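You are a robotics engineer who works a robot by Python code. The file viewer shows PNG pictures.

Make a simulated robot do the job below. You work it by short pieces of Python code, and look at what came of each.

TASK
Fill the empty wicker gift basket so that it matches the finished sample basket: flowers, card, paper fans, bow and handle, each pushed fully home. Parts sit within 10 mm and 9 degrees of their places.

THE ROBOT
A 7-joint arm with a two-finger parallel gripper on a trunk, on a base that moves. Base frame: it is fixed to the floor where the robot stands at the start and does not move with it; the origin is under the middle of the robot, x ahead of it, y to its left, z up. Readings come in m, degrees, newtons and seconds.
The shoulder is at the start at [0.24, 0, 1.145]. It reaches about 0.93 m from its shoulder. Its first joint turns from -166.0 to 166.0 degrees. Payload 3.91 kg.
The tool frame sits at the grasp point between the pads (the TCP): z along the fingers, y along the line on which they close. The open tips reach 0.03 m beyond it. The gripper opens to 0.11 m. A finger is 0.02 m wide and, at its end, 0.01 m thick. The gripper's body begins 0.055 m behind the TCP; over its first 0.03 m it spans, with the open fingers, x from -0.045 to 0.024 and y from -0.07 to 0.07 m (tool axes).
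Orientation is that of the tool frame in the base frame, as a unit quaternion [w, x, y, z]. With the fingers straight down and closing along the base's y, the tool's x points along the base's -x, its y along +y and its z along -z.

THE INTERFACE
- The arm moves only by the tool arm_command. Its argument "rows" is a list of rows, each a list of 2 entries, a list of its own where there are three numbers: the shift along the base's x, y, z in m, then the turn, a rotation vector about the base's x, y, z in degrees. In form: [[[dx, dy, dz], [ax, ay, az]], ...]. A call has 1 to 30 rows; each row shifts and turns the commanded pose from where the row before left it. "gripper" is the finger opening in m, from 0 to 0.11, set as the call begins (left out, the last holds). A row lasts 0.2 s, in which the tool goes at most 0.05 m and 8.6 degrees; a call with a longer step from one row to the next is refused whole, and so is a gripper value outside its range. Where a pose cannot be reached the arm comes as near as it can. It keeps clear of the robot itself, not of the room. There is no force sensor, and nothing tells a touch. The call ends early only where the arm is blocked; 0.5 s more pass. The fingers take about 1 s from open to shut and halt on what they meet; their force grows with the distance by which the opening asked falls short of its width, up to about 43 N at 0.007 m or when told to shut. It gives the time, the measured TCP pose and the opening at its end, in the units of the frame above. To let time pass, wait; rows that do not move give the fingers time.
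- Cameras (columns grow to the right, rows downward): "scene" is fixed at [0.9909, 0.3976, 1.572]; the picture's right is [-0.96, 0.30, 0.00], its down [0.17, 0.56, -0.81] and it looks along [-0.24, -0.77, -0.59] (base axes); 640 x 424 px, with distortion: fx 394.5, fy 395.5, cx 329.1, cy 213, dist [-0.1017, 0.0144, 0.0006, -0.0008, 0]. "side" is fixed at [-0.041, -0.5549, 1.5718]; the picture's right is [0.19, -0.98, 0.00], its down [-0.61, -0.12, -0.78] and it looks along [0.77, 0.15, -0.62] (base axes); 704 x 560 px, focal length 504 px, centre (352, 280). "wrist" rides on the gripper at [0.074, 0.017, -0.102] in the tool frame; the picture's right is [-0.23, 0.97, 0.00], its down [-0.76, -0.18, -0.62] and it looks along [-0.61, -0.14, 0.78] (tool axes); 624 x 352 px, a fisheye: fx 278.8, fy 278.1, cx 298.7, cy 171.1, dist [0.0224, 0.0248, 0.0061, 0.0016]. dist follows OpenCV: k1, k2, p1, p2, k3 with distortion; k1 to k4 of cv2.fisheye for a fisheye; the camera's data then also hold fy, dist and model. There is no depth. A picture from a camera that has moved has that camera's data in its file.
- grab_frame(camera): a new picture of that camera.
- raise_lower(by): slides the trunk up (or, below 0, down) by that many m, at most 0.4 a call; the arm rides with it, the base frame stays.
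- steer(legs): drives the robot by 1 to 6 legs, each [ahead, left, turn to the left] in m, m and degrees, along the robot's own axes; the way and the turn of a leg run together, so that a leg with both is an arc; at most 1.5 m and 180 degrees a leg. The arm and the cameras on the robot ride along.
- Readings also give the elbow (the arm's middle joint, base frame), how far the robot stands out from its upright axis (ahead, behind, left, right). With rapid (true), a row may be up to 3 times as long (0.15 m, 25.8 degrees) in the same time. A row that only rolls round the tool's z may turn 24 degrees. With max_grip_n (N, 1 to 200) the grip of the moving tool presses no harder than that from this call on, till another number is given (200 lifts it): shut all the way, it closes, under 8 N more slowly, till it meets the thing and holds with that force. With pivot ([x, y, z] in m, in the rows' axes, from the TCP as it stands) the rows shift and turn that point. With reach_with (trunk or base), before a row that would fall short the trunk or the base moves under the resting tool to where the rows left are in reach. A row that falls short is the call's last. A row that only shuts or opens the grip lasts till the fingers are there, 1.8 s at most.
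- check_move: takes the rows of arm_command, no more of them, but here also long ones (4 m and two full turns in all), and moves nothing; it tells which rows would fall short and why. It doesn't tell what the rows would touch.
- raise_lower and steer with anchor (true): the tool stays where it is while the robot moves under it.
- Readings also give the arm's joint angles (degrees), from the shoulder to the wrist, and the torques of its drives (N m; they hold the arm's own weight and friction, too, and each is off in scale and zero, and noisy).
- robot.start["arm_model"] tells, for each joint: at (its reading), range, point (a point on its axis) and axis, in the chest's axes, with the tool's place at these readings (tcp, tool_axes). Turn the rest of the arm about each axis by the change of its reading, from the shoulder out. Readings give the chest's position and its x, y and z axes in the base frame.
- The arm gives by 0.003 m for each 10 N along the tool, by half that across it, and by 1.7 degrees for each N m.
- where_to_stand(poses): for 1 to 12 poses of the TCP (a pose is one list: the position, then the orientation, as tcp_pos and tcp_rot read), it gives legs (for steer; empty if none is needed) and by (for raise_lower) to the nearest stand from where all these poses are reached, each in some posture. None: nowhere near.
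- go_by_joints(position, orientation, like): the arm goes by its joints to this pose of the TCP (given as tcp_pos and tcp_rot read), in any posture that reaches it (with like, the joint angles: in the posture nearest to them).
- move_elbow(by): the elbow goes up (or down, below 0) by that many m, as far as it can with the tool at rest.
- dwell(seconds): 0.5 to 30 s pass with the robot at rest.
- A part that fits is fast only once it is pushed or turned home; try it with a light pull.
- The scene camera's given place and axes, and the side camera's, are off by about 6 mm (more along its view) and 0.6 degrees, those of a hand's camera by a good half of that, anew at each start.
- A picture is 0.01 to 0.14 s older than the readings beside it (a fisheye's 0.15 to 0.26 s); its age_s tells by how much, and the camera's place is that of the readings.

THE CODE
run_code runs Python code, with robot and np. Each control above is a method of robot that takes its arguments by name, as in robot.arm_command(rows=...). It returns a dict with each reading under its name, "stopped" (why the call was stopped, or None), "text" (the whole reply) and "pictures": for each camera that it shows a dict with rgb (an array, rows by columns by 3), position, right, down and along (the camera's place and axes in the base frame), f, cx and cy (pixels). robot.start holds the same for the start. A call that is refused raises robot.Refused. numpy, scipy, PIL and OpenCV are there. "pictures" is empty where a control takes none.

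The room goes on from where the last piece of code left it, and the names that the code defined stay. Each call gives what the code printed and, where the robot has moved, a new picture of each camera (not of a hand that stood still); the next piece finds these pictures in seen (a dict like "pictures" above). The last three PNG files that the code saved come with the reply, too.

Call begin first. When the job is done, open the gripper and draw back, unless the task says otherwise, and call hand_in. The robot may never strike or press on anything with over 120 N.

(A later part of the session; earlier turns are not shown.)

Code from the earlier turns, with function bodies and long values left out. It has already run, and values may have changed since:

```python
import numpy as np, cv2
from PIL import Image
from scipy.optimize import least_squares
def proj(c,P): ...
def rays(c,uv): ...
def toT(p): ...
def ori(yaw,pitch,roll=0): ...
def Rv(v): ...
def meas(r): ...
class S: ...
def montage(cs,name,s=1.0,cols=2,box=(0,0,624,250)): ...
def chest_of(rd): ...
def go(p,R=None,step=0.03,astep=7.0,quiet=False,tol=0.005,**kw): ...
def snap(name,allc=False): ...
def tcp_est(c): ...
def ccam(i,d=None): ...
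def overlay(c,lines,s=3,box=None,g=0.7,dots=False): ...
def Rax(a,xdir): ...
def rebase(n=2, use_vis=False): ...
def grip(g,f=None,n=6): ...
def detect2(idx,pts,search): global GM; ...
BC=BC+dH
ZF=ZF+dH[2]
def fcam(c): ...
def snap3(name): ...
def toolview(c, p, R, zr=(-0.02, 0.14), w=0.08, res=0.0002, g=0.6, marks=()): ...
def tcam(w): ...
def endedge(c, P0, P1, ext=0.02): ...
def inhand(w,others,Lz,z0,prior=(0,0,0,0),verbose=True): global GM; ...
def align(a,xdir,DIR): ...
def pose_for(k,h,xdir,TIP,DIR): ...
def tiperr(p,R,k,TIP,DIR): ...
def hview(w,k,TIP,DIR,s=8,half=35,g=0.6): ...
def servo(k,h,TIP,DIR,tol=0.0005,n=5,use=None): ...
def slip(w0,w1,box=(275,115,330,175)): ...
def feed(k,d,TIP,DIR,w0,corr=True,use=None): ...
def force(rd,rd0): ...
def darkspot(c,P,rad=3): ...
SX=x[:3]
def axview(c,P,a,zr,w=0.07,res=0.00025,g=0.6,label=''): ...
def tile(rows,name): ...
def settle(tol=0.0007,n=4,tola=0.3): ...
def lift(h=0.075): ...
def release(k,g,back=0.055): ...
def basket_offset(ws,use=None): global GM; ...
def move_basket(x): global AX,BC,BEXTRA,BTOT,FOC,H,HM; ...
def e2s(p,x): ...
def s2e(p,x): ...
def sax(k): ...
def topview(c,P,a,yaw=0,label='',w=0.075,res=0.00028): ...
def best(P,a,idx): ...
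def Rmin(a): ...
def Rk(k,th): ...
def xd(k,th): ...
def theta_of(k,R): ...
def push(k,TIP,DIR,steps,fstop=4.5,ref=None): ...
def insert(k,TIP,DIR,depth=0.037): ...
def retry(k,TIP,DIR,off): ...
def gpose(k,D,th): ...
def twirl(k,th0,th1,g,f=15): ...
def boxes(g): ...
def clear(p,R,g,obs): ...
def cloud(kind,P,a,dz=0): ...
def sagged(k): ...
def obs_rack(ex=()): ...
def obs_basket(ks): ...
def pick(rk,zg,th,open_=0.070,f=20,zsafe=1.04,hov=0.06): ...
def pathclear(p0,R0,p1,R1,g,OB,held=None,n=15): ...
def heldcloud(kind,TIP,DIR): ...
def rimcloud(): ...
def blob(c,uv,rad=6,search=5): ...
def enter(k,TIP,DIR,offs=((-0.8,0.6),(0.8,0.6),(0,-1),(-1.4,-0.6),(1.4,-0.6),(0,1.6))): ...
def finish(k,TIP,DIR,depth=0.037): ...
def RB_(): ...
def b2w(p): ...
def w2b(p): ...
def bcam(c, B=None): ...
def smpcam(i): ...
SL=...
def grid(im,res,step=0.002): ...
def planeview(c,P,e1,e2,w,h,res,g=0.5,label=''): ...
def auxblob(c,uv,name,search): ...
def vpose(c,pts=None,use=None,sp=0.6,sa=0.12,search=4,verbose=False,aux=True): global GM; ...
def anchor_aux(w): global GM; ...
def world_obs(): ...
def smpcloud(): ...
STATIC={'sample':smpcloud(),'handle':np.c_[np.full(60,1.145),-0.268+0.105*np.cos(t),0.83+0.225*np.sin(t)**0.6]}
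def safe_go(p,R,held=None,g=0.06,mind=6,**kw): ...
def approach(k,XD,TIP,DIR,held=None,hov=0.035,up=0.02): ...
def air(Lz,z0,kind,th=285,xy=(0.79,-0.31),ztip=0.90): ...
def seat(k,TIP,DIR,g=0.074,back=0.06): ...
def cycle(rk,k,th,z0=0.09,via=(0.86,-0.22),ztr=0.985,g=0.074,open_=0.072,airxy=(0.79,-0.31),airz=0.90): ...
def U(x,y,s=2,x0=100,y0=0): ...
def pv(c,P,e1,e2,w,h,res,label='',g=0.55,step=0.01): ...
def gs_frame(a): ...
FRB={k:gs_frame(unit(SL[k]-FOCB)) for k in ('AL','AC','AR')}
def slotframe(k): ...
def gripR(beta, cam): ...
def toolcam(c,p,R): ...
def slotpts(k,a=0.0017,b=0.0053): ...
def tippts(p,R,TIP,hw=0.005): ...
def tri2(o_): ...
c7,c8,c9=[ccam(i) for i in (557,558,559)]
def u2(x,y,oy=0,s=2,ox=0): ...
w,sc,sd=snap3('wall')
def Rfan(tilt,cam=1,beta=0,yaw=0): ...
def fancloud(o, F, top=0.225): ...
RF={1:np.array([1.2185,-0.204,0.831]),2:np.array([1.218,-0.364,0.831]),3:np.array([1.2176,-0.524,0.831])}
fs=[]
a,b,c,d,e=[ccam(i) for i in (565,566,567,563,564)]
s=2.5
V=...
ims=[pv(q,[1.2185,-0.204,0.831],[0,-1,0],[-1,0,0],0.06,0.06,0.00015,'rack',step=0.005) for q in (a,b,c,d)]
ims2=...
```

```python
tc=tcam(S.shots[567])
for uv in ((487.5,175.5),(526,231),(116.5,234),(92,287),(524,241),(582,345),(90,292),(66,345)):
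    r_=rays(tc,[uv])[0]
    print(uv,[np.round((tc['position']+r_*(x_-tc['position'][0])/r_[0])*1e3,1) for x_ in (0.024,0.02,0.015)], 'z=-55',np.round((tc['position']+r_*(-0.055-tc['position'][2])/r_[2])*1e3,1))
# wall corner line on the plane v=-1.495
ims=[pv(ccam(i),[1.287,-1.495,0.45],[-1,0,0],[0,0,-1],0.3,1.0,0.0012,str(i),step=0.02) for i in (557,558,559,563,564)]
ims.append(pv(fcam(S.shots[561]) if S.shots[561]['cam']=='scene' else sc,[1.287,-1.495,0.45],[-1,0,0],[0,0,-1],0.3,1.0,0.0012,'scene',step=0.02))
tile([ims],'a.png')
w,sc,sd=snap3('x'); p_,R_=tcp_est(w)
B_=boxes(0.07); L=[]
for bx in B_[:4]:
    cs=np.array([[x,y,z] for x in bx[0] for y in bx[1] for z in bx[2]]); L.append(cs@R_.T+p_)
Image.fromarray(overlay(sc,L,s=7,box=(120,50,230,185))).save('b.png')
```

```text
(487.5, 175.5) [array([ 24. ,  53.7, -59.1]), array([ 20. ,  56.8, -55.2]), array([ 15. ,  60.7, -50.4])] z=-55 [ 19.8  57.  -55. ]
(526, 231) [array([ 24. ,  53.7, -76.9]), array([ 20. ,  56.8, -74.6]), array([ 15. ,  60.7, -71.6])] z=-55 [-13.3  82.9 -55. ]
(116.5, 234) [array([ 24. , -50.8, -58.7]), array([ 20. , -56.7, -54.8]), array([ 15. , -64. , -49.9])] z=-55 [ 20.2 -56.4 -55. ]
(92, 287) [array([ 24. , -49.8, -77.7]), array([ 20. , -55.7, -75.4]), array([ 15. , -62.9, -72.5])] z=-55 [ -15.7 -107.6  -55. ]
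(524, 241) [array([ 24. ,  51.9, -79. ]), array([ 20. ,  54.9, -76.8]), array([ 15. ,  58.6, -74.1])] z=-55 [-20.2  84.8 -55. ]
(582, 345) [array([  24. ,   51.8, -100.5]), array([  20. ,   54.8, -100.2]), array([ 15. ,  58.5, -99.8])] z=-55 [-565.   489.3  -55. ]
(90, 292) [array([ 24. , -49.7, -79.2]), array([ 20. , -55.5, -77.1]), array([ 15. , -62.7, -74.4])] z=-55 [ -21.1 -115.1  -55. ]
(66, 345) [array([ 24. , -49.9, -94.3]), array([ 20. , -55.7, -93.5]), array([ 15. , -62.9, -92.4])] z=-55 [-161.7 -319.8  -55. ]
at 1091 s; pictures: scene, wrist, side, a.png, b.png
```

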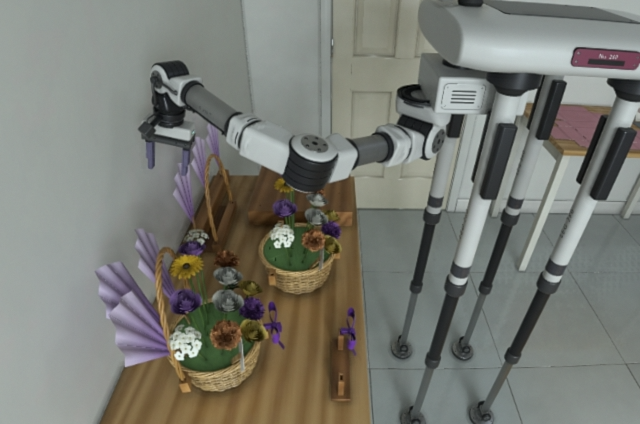

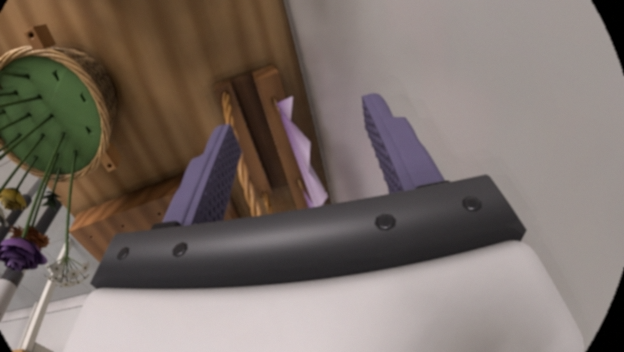

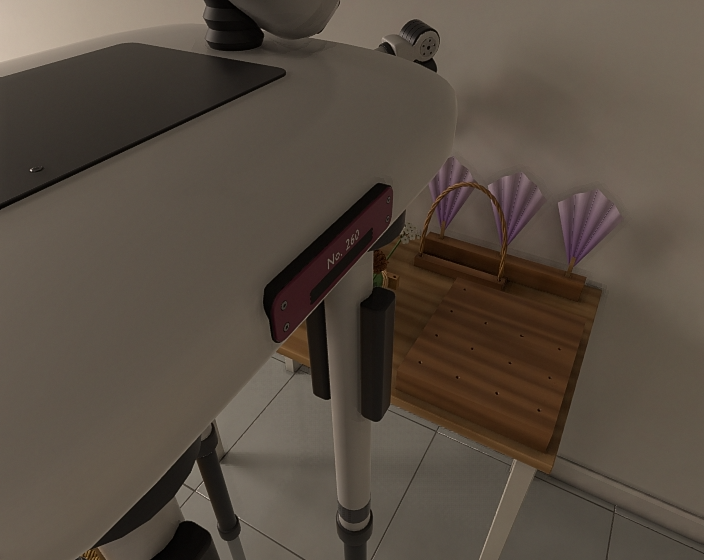

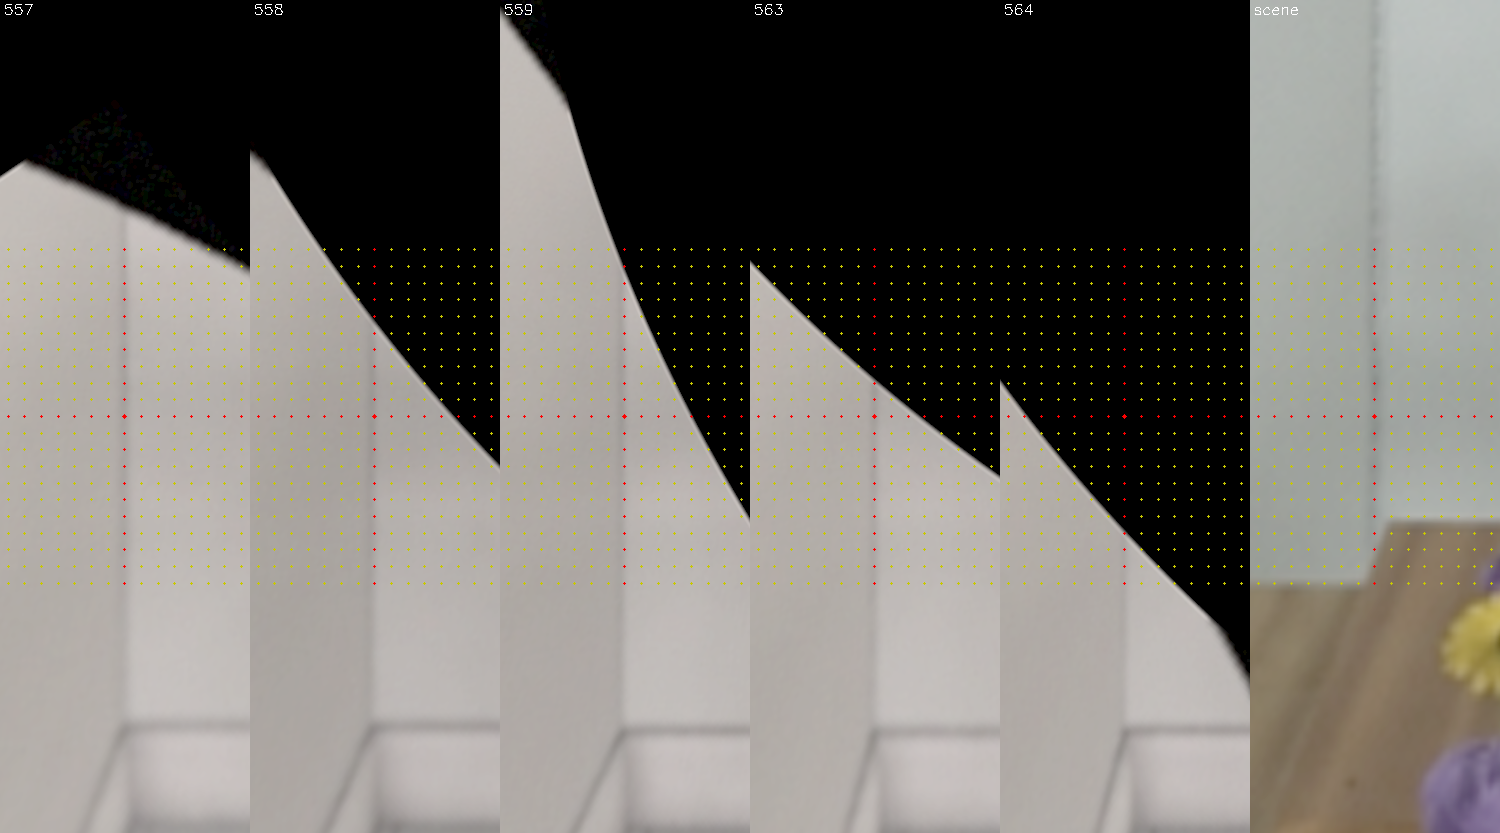

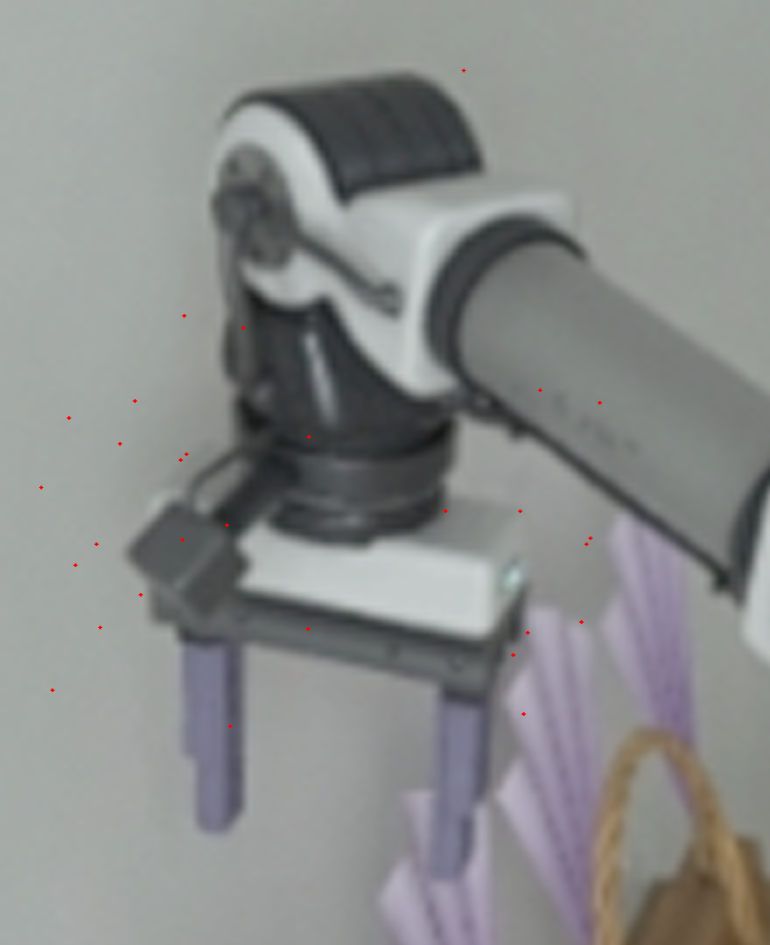

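```python
def boxes(g):
    B_=[((-0.045,0.024),(-0.059,0.059),(-0.085,-0.055)),((-0.05,0.04),(-0.059,0.059),(-0.135,-0.085)),((-0.052,0.052),(-0.052,0.052),(-0.27,-0.135)),((0.05,0.115),(-0.008,0.045),(-0.15,-0.085))]
    for s in(-1,1):
        for t,zr in((0.010,(0.005,0.03)),(0.016,(-0.04,0.008)),(0.022,(-0.056,-0.04))):
            a,b=sorted((s*g/2+0.0019,s*(g/2+t)+0.0019)); B_.append(((-0.0105,0.0105),(a,b),zr))
    return np.array(B_)
STATIC['wall'][:,0]=1.286
# fan model, origin at the peak's mid-plane point, axes (n,w,a)
FV=np.array([[0.004,0.069,-0.0495],[-0.004,0.054,-0.0395],[0.004,0.039,-0.0225],[-0.004,0.0195,-0.014],[0.004,0,0],[-0.004,-0.0195,-0.014],[0.004,-0.039,-0.0225],[-0.004,-0.054,-0.0395],[0.004,-0.069,-0.0495]])
FAP=np.array([0,0,-0.214])
def fanlines(o,F,L):
    P=lambda x:(np.atleast_2d(x)+[0,0,L])@F.T+o
    return [P(FV),P(np.array([FV[0],FAP])),P(np.array([FV[8],FAP])),P(np.array([[0,0,-L],[0,0,-0.172]]))]
Ls=[]
for k_ in ('AL','AC','AR'): Ls+=fanlines(SL[k_],FRB[k_],0.2125)
def smp(c):
    c=dict(c); Rz=Rv([0,0,-SX[2]]); c['position']=Rz@(c['position']-np.array([SX[0],SX[1],BC[2]]))
    for n in('right','down','along'): c[n]=Rz@c[n]
    return c
ims=[]
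for cam_,box,s_ in ((smp(c7),(0,80,160,240),4),(smp(c8),(0,90,160,250),4),(smpcam(17),(170,50,410,230),3),(smpcam(13),(150,0,390,180),3),(smpcam(490),(370,0,610,180),3),(smp(sc),(85,215,215,395),3)):
    ims.append(overlay(cam_,Ls,s=s_,box=box))
tile([ims[:2],ims[2:4],ims[4:]],'a.png')
```

```text
at 1091 s; pictures: a.png
```

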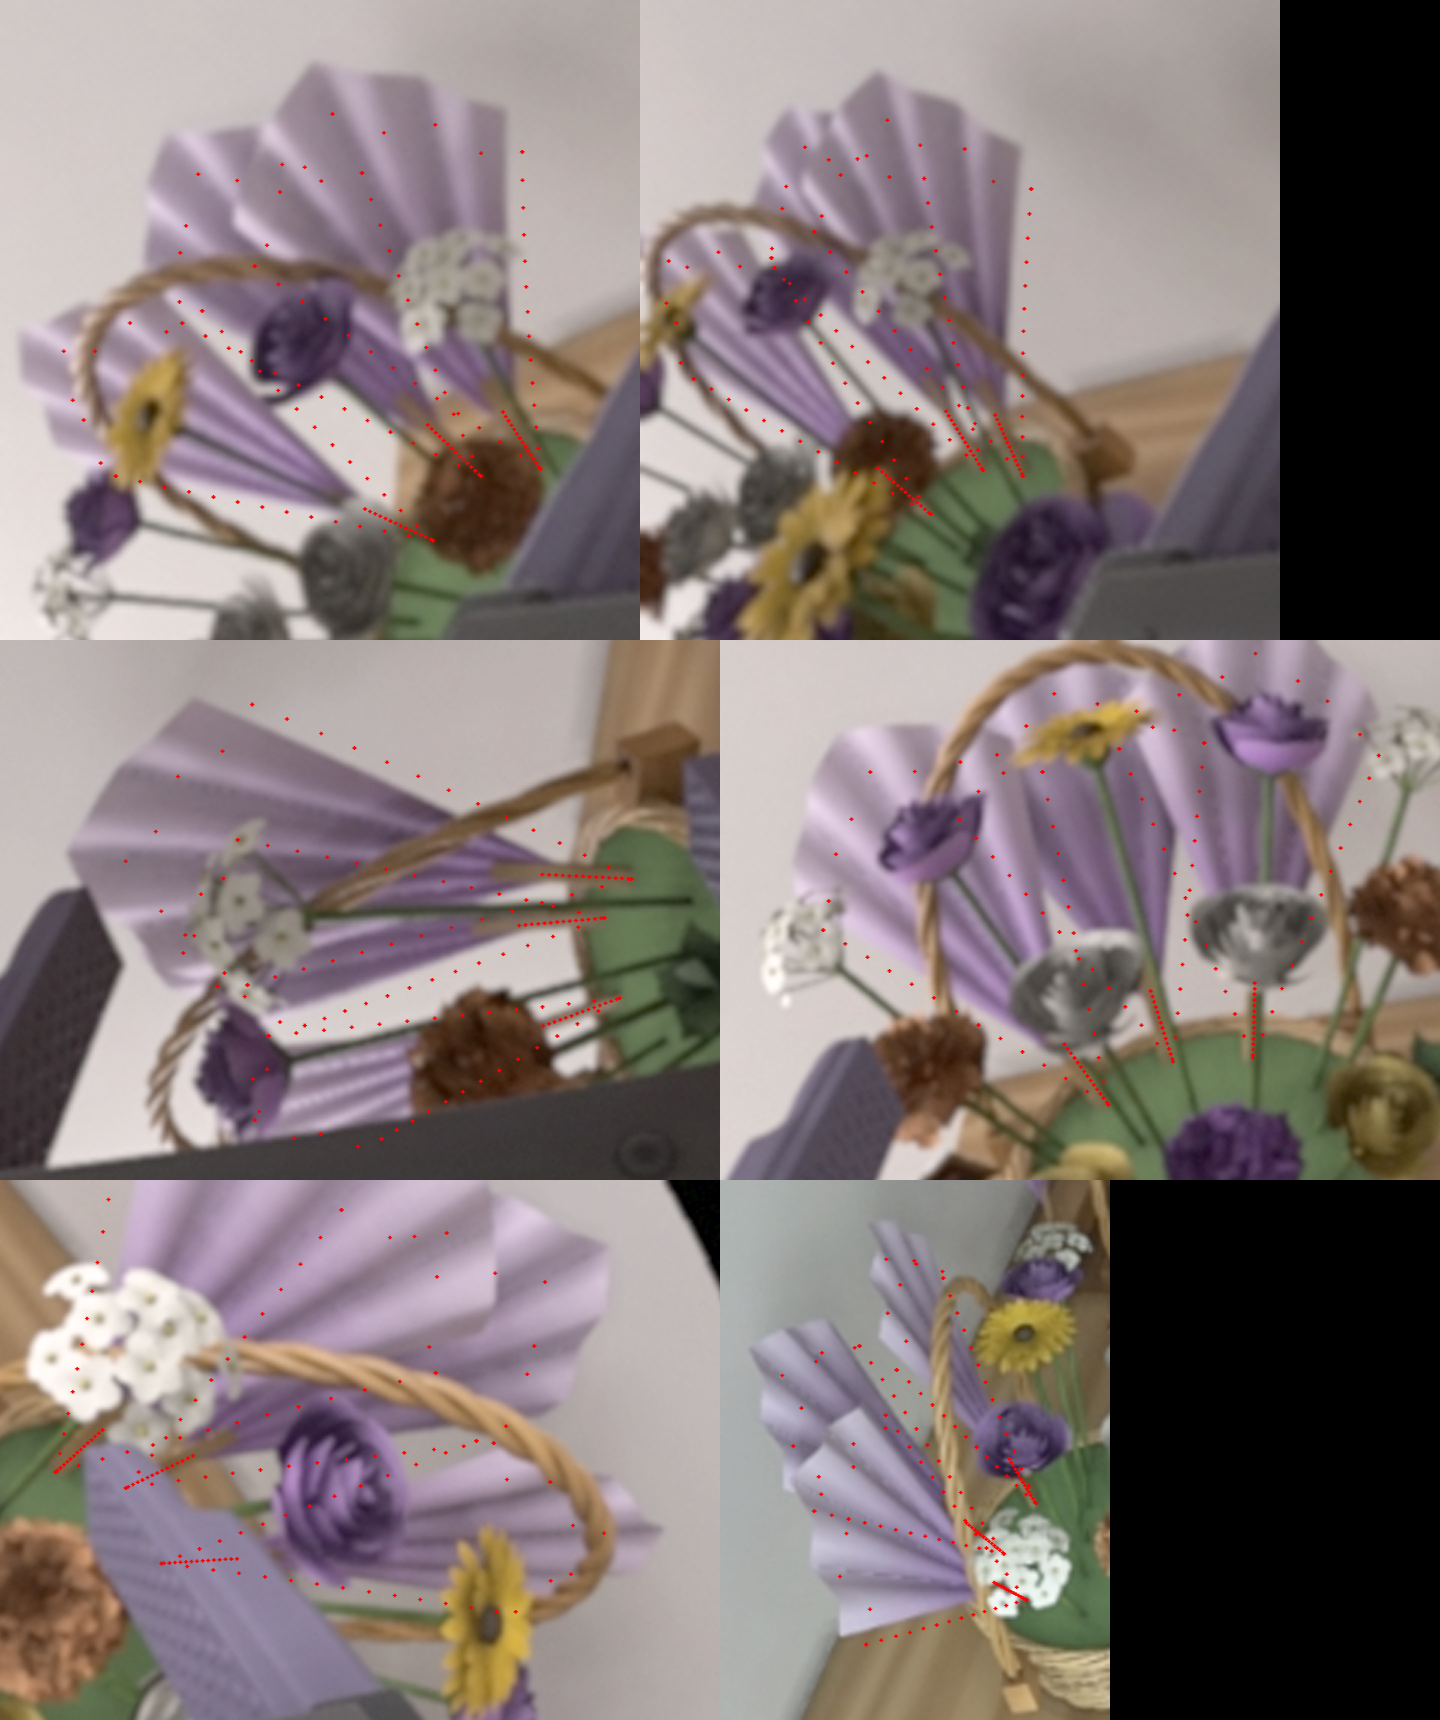

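```python
def pk(x,y,box,s,ox=0,oy=0): return u2(x,y,oy,s,ox)+np.array(box[:2])
P1=(smp(c7),(0,80),4,0,0); P2=(smp(c8),(0,90),4,640,0); P3=(smpcam(17),(170,50),3,0,640); P4=(smpcam(13),(150,0),3,720,640); P5=(smpcam(490),(370,0),3,0,1180); P6=(smp(sc),(85,215),3,720,1180)
picks={'AR':[(P1,4,316,63),(P1,6,424,79),(P1,8,507,110),(P1,0,233,222),(P2,4,880,70),(P2,6,957,101),(P2,8,1022,147),(P3,8,195,697),(P3,6,123,765),(P3,4,67,853),(P5,4,663,1528),(P6,4,871,1222),(P6,0,881,1335),(P6,2,871,1270)],
'AC':[(P1,4,170,133),(P2,4,792,106),(P5,4,610,1247),(P6,4,750,1348),(P6,8,830,1320),(P6,2,763,1410),(P6,0,787,1488)],
'AL':[(P1,4,19,330),(P4,4,843,731),(P6,4,795,1462),(P6,0,842,1635),(P6,2,812,1550),(P6,8,860,1406),(P4,0,793,865)]}
SF={}
for k_,pp in picks.items():
    def res(x):
        F_=FRB[k_]@Rv(x[:3]); return np.concatenate([proj(P_[0],(FV[j]+[0,0,x[3]*1e-3])@F_.T+SL[k_])[0]-pk(px,py,P_[1],P_[2],P_[3],P_[4]) for P_,j,px,py in pp])
    r=least_squares(res,[0,0,0,235],loss='soft_l1'); print(k_,np.round(r.x,1),np.round(r.fun,1)); SF[k_]=r.x
Ls=[]
for k_ in ('AL','AC','AR'): Ls+=fanlines(SL[k_],FRB[k_]@Rv(SF[k_][:3]),SF[k_][3]*1e-3)
ims=[]
for cam_,box,s_ in ((smp(c7),(0,80,160,240),4),(smp(c8),(0,90,160,250),4),(smpcam(17),(170,50,410,230),3),(smpcam(14),(150,0,390,180),3),(smpcam(490),(370,0,610,180),3),(smp(sc),(85,215,215,395),3)):
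    ims.append(overlay(cam_,Ls,s=s_,box=box))
tile([ims[:2],ims[2:4],ims[4:]],'a.png')
```

```text
AR [  1.    0.    0.7 235.5] [ 0.  -0.1 -0.7 -0.8  0.5 -1.1 -0.3 -0.3 -0.1  1.2  0.2  1.   0.6 -0.1 -1.5 -1.  -1.7  0.6  0.5 -0.  -1.7  2.6 -0.1  1.7 -0.4  0.   0.1  3.1]
AC [  0.4   0.4   2.3 237.8] [-1.  -0.8 -0.9 -0.4 -0.6  1.7  0.1  0.1 -0.2  1.2 -0.2  2.8 -0.7 -1.4]
AL [  0.7  -0.5   1.6 237.6] [-0.8 -1.4  0.3 -1.  -0.3  3.2 -0.1 -2.7  0.7  2.1  0.2 -3.5  0.3  8.1]
at 1091 s; pictures: a.png
```

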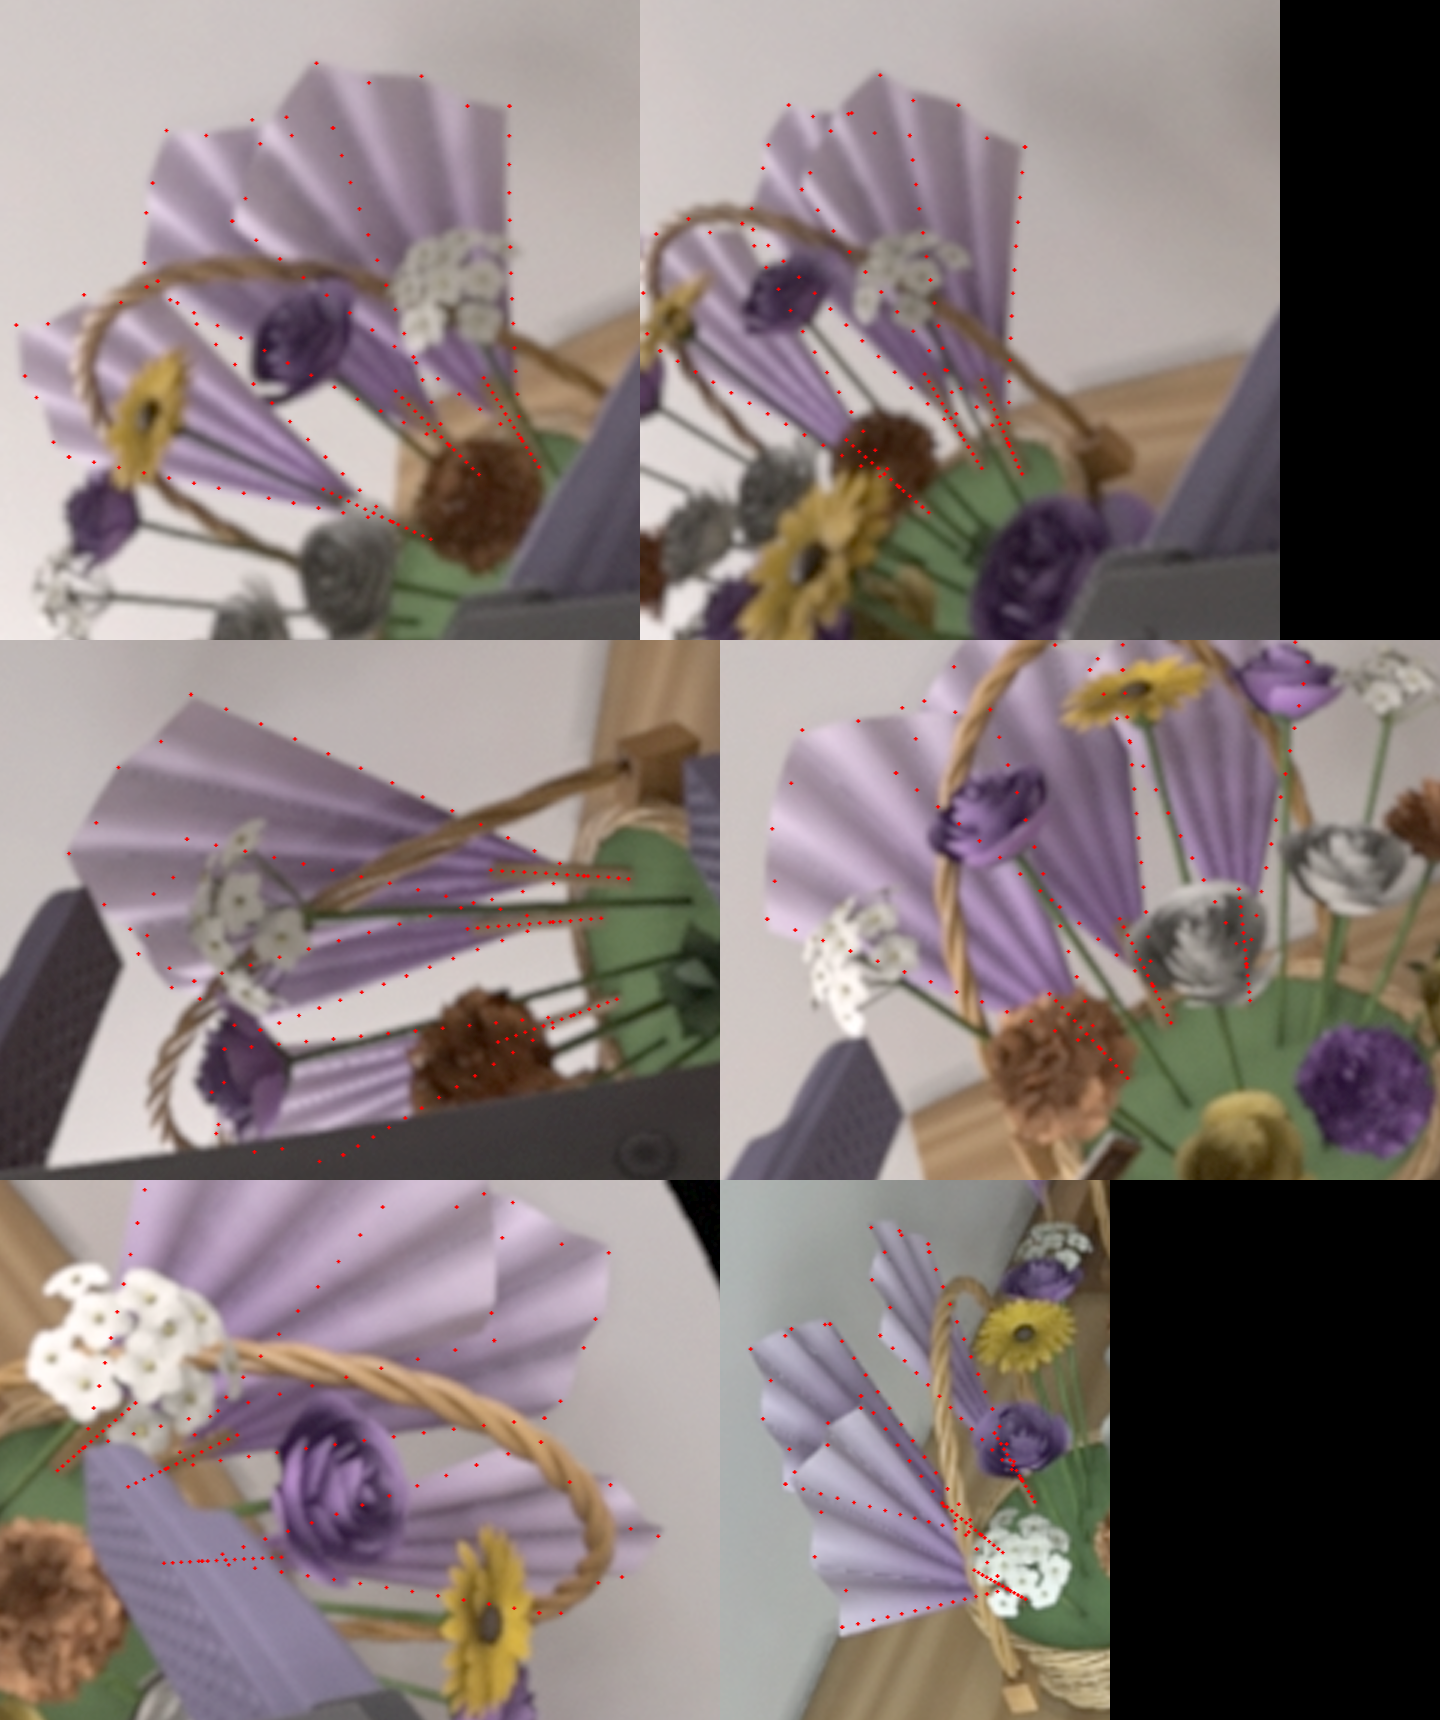

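```python
def fanpts(L=0.2735):
    # origin at the peak's mid-plane point
    pts=[]
    for j in range(8):
        for s_ in (0,0.33,0.66):
            v_=FV[j]*(1-s_)+FV[j+1]*s_
            for t in np.linspace(0.05,1,40): pts.append(FAP+(v_-FAP)*t)
    for t in np.linspace(0.05,1,40): pts.append(FAP+(FV[8]-FAP)*t)
    for z in np.linspace(-L,-0.172,30):
        for y in (-0.005,0.005): pts.append([0,y,z])
    return np.array(pts)
FANP=fanpts()
PK={1:np.array([1.2188,-0.2040,1.058]),2:np.array([1.2195,-0.365,1.058]),3:np.array([1.222,-0.525,1.058])}
for i,o_ in PK.items(): STATIC['fan%d'%i]=FANP+o_
for k_ in ('AL','AC','AR'):
    STATIC['s'+k_]=((FANP[::3]+[0,0,0.2365])@FRB[k_].T+SL[k_])@Rv([0,0,SX[2]]).T+[SX[0],SX[1],ZF]
FANT=FANP@gripR(0,1)+[0,0.0019,-0.015]
print(FANT.min(0),FANT.max(0))
safe_go([1.20,-0.204,1.115],Rfan(10),None,0.07,mind=18)
Rg=Rfan(0.5); pg=np.array([1.2160,-0.2036,1.043])-Rg[:,1]*0.0019
grip(0.032,n=4)
print(clear(pg+[0,0,0.06],Rg,0.032,world_obs()))
safe_go(pg+[-0.005,0,0.06],Rg,None,0.032,mind=10,step=0.01,astep=3)
settle()
w,sc,sd=snap3('fanhov'); print(w['rd']['joint angles'],toT(w['rd']['elbow']))
cam=ccam(w)
tile([[overlay(cam,fanlines(PK[1]-[0,0,0.2265],np.eye(3),0.2265),s=4,box=(200,0,420,220)),overlay(sc,[],s=5,box=(110,60,250,240))]],'a.png')
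```

```text
[-0.069  -0.0021 -0.015 ] [0.069  0.0059 0.2585]
gap 0.0332 tcp [-2.2 -1.3  2.2]
(np.float64(13.4), 'wall', 0)
 settled [-1.1 -1.7  0.9] [ 0.21 -0.35  0.1 ] 3
[-34.4, 101.7, 81.2, 69.8, 82.6, 101.6, -126.5] [ 0.9013 -0.0245  1.2268]
at 1102 s; pictures: scene, wrist, side, a.png
```

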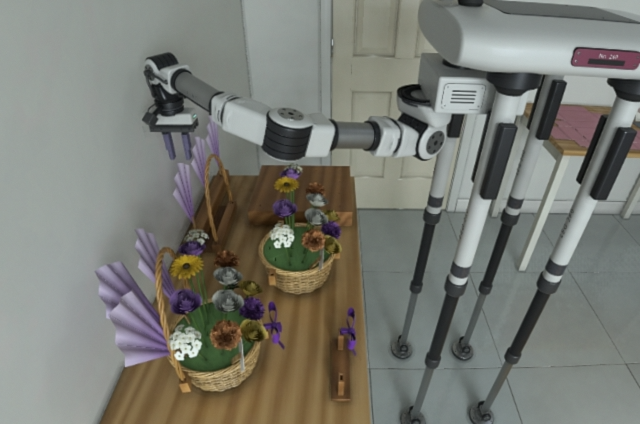

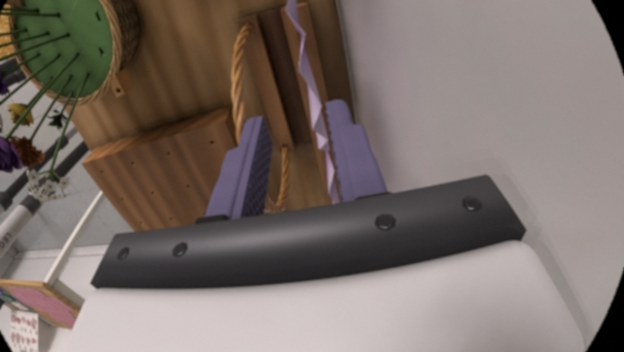

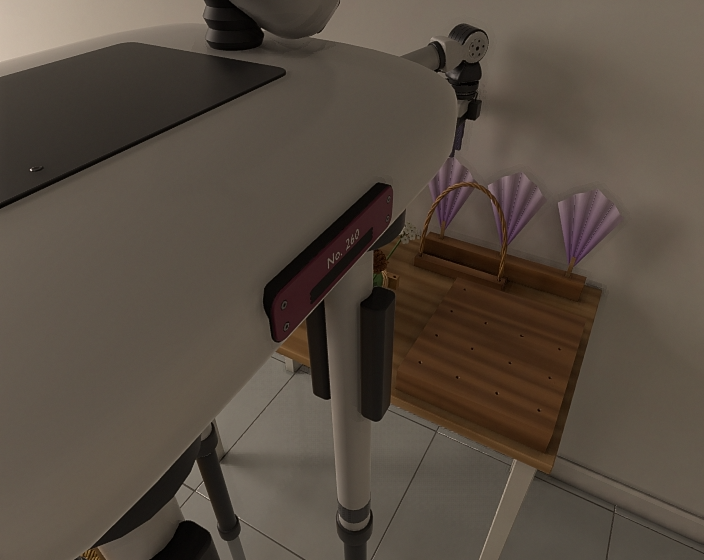

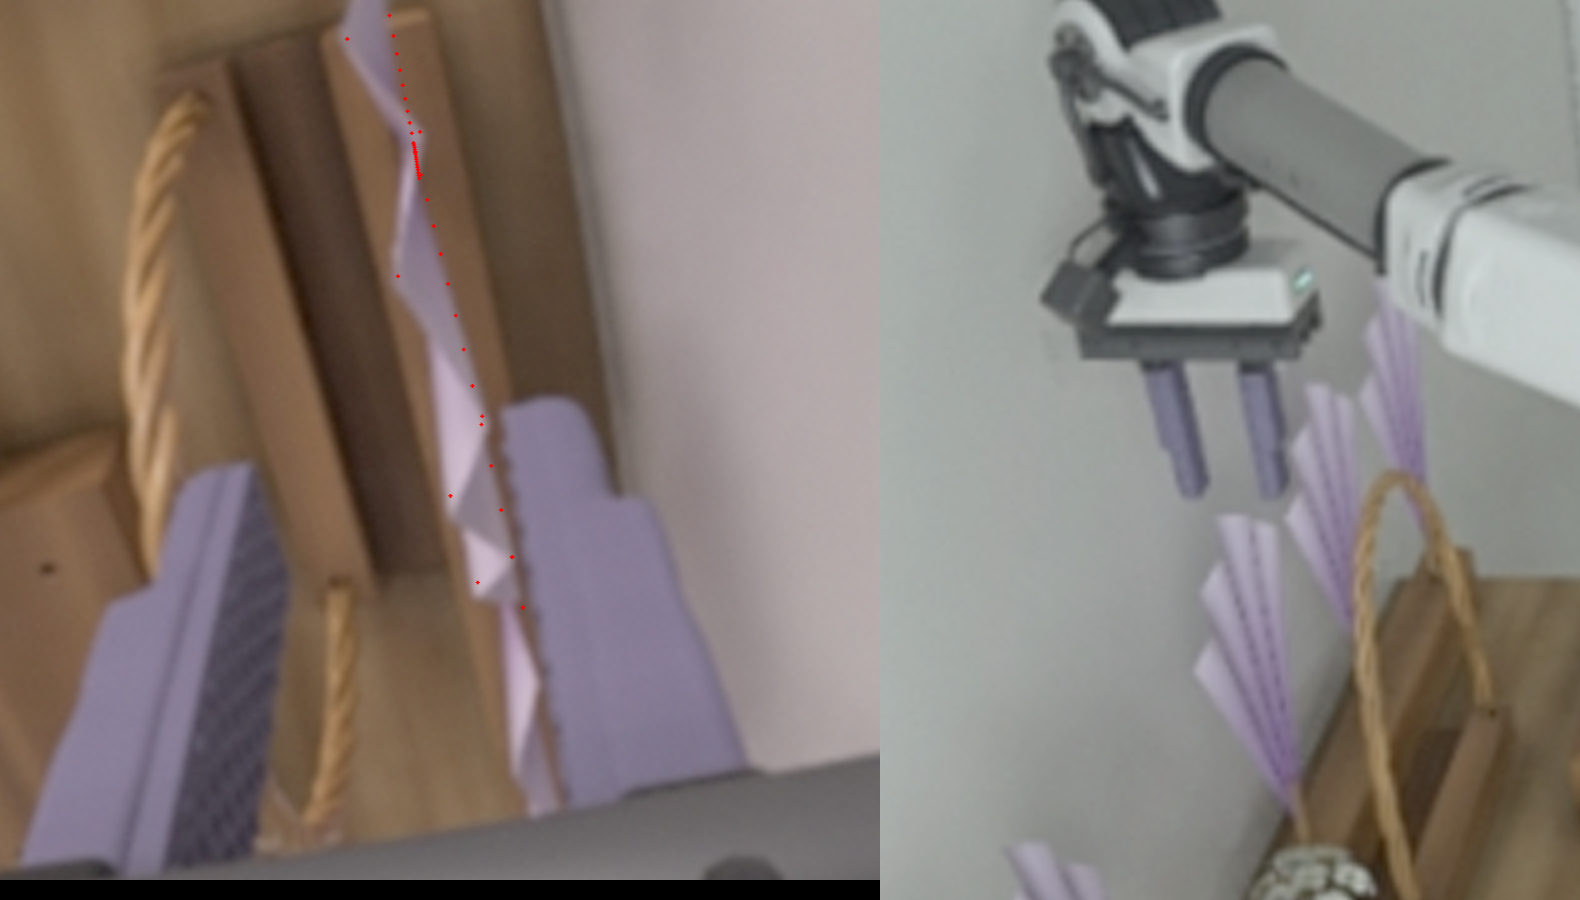

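```python
rd0=w['rd']
go(pg+[0,0,0.05],step=0.01,quiet=True)
go(pg,step=0.012,quiet=True); settle(n=5)
w0=snap('fanpre'); print(np.round(force(w0['rd'],rd0),1),tcp_est(w0)[0])
o_=grip(0.0,25,n=8)
w1,sc,sd=snap3('fangrip'); print(np.round(force(w1['rd'],w0['rd']),1),tcp_est(w1)[0])
L_=fanlines(PK[1]-[0,0,0.2265],np.eye(3),0.2265)
tile([[overlay(ccam(q),L_,s=4,box=(220,0,400,220)) for q in (w0,w1)]+[overlay(sc,[],s=5,box=(130,80,230,250))]],'a.png')
```

```text
settled [-0.3  0.1  0.8] [-0.22  0.1   0.11] 3
[-0.6  0.1  0.3] [ 1.2139 -0.2044  1.0437]
gap 0.008 tcp [-0.  -0.4  0.9]
[-0.7  0.5  0.4] [ 1.2137 -0.204   1.0428]
at 1112 s; pictures: scene, wrist, side, a.png
```

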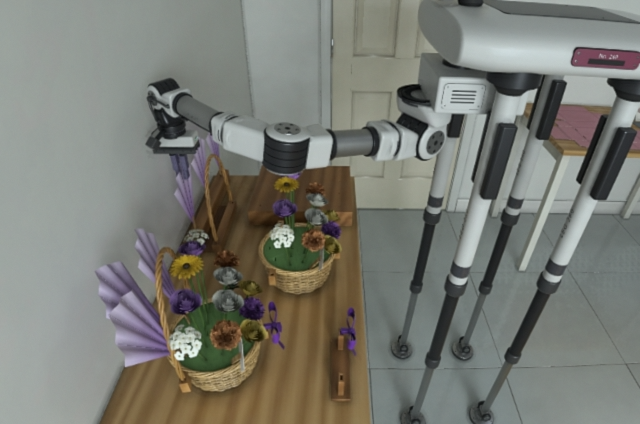

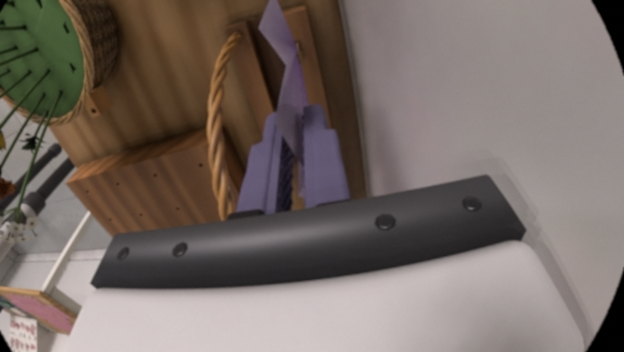

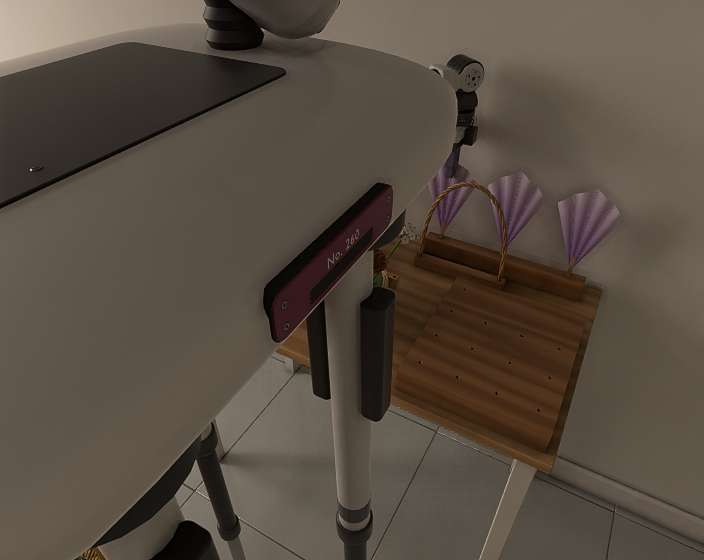

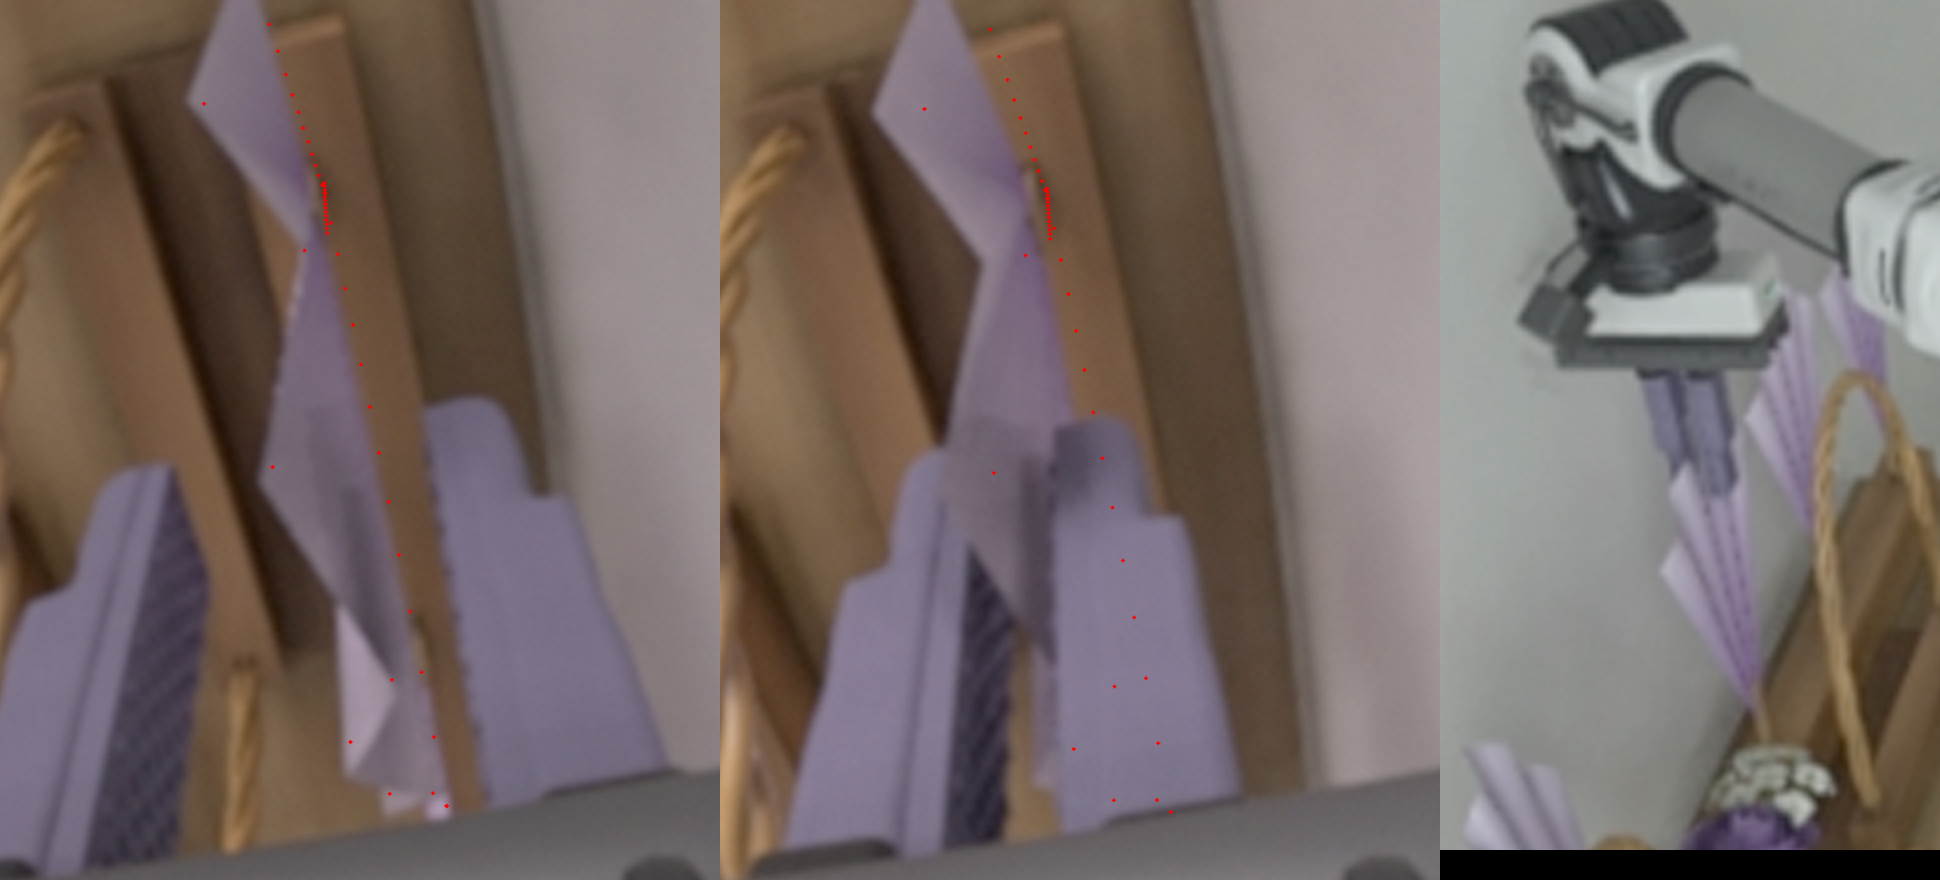

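```python
del STATIC['fan1']
ws=[w1]
for dz in (0.008,0.02,0.034):
    go(S.p+[0,0,dz],step=0.007,quiet=True); w=snap('fanlift'); ws.append(w); print(np.round(force(w['rd'],w1['rd']),1),tcp_est(w)[0],w['rd']['finger_gap'],slip(w1,w,(268,20,296,100)))
w,sc,sd=snap3('fanup')
tile([[overlay(ccam(q),[],s=5,box=(250,0,340,130)) for q in ws],[overlay(sc,[],s=7,box=(130,100,230,250))]],'a.png')
```

```text
[ 0.6 -0.5 -0. ] [ 1.2144 -0.2027  1.0517] 0.008 (array([ 0.  , -0.25]), 0.9960552453994751)
[ 0.9 -0.1 -0.4] [ 1.2147 -0.2042  1.0726] 0.008 (array([ 0.5 , -0.25]), 0.9611455202102661)
[ 0.5 -0.5 -1.3] [ 1.2147 -0.2038  1.1053] 0.008 (array([ 0.5 , -0.25]), 0.915402889251709)
at 1118 s; pictures: scene, wrist, side, a.png
```

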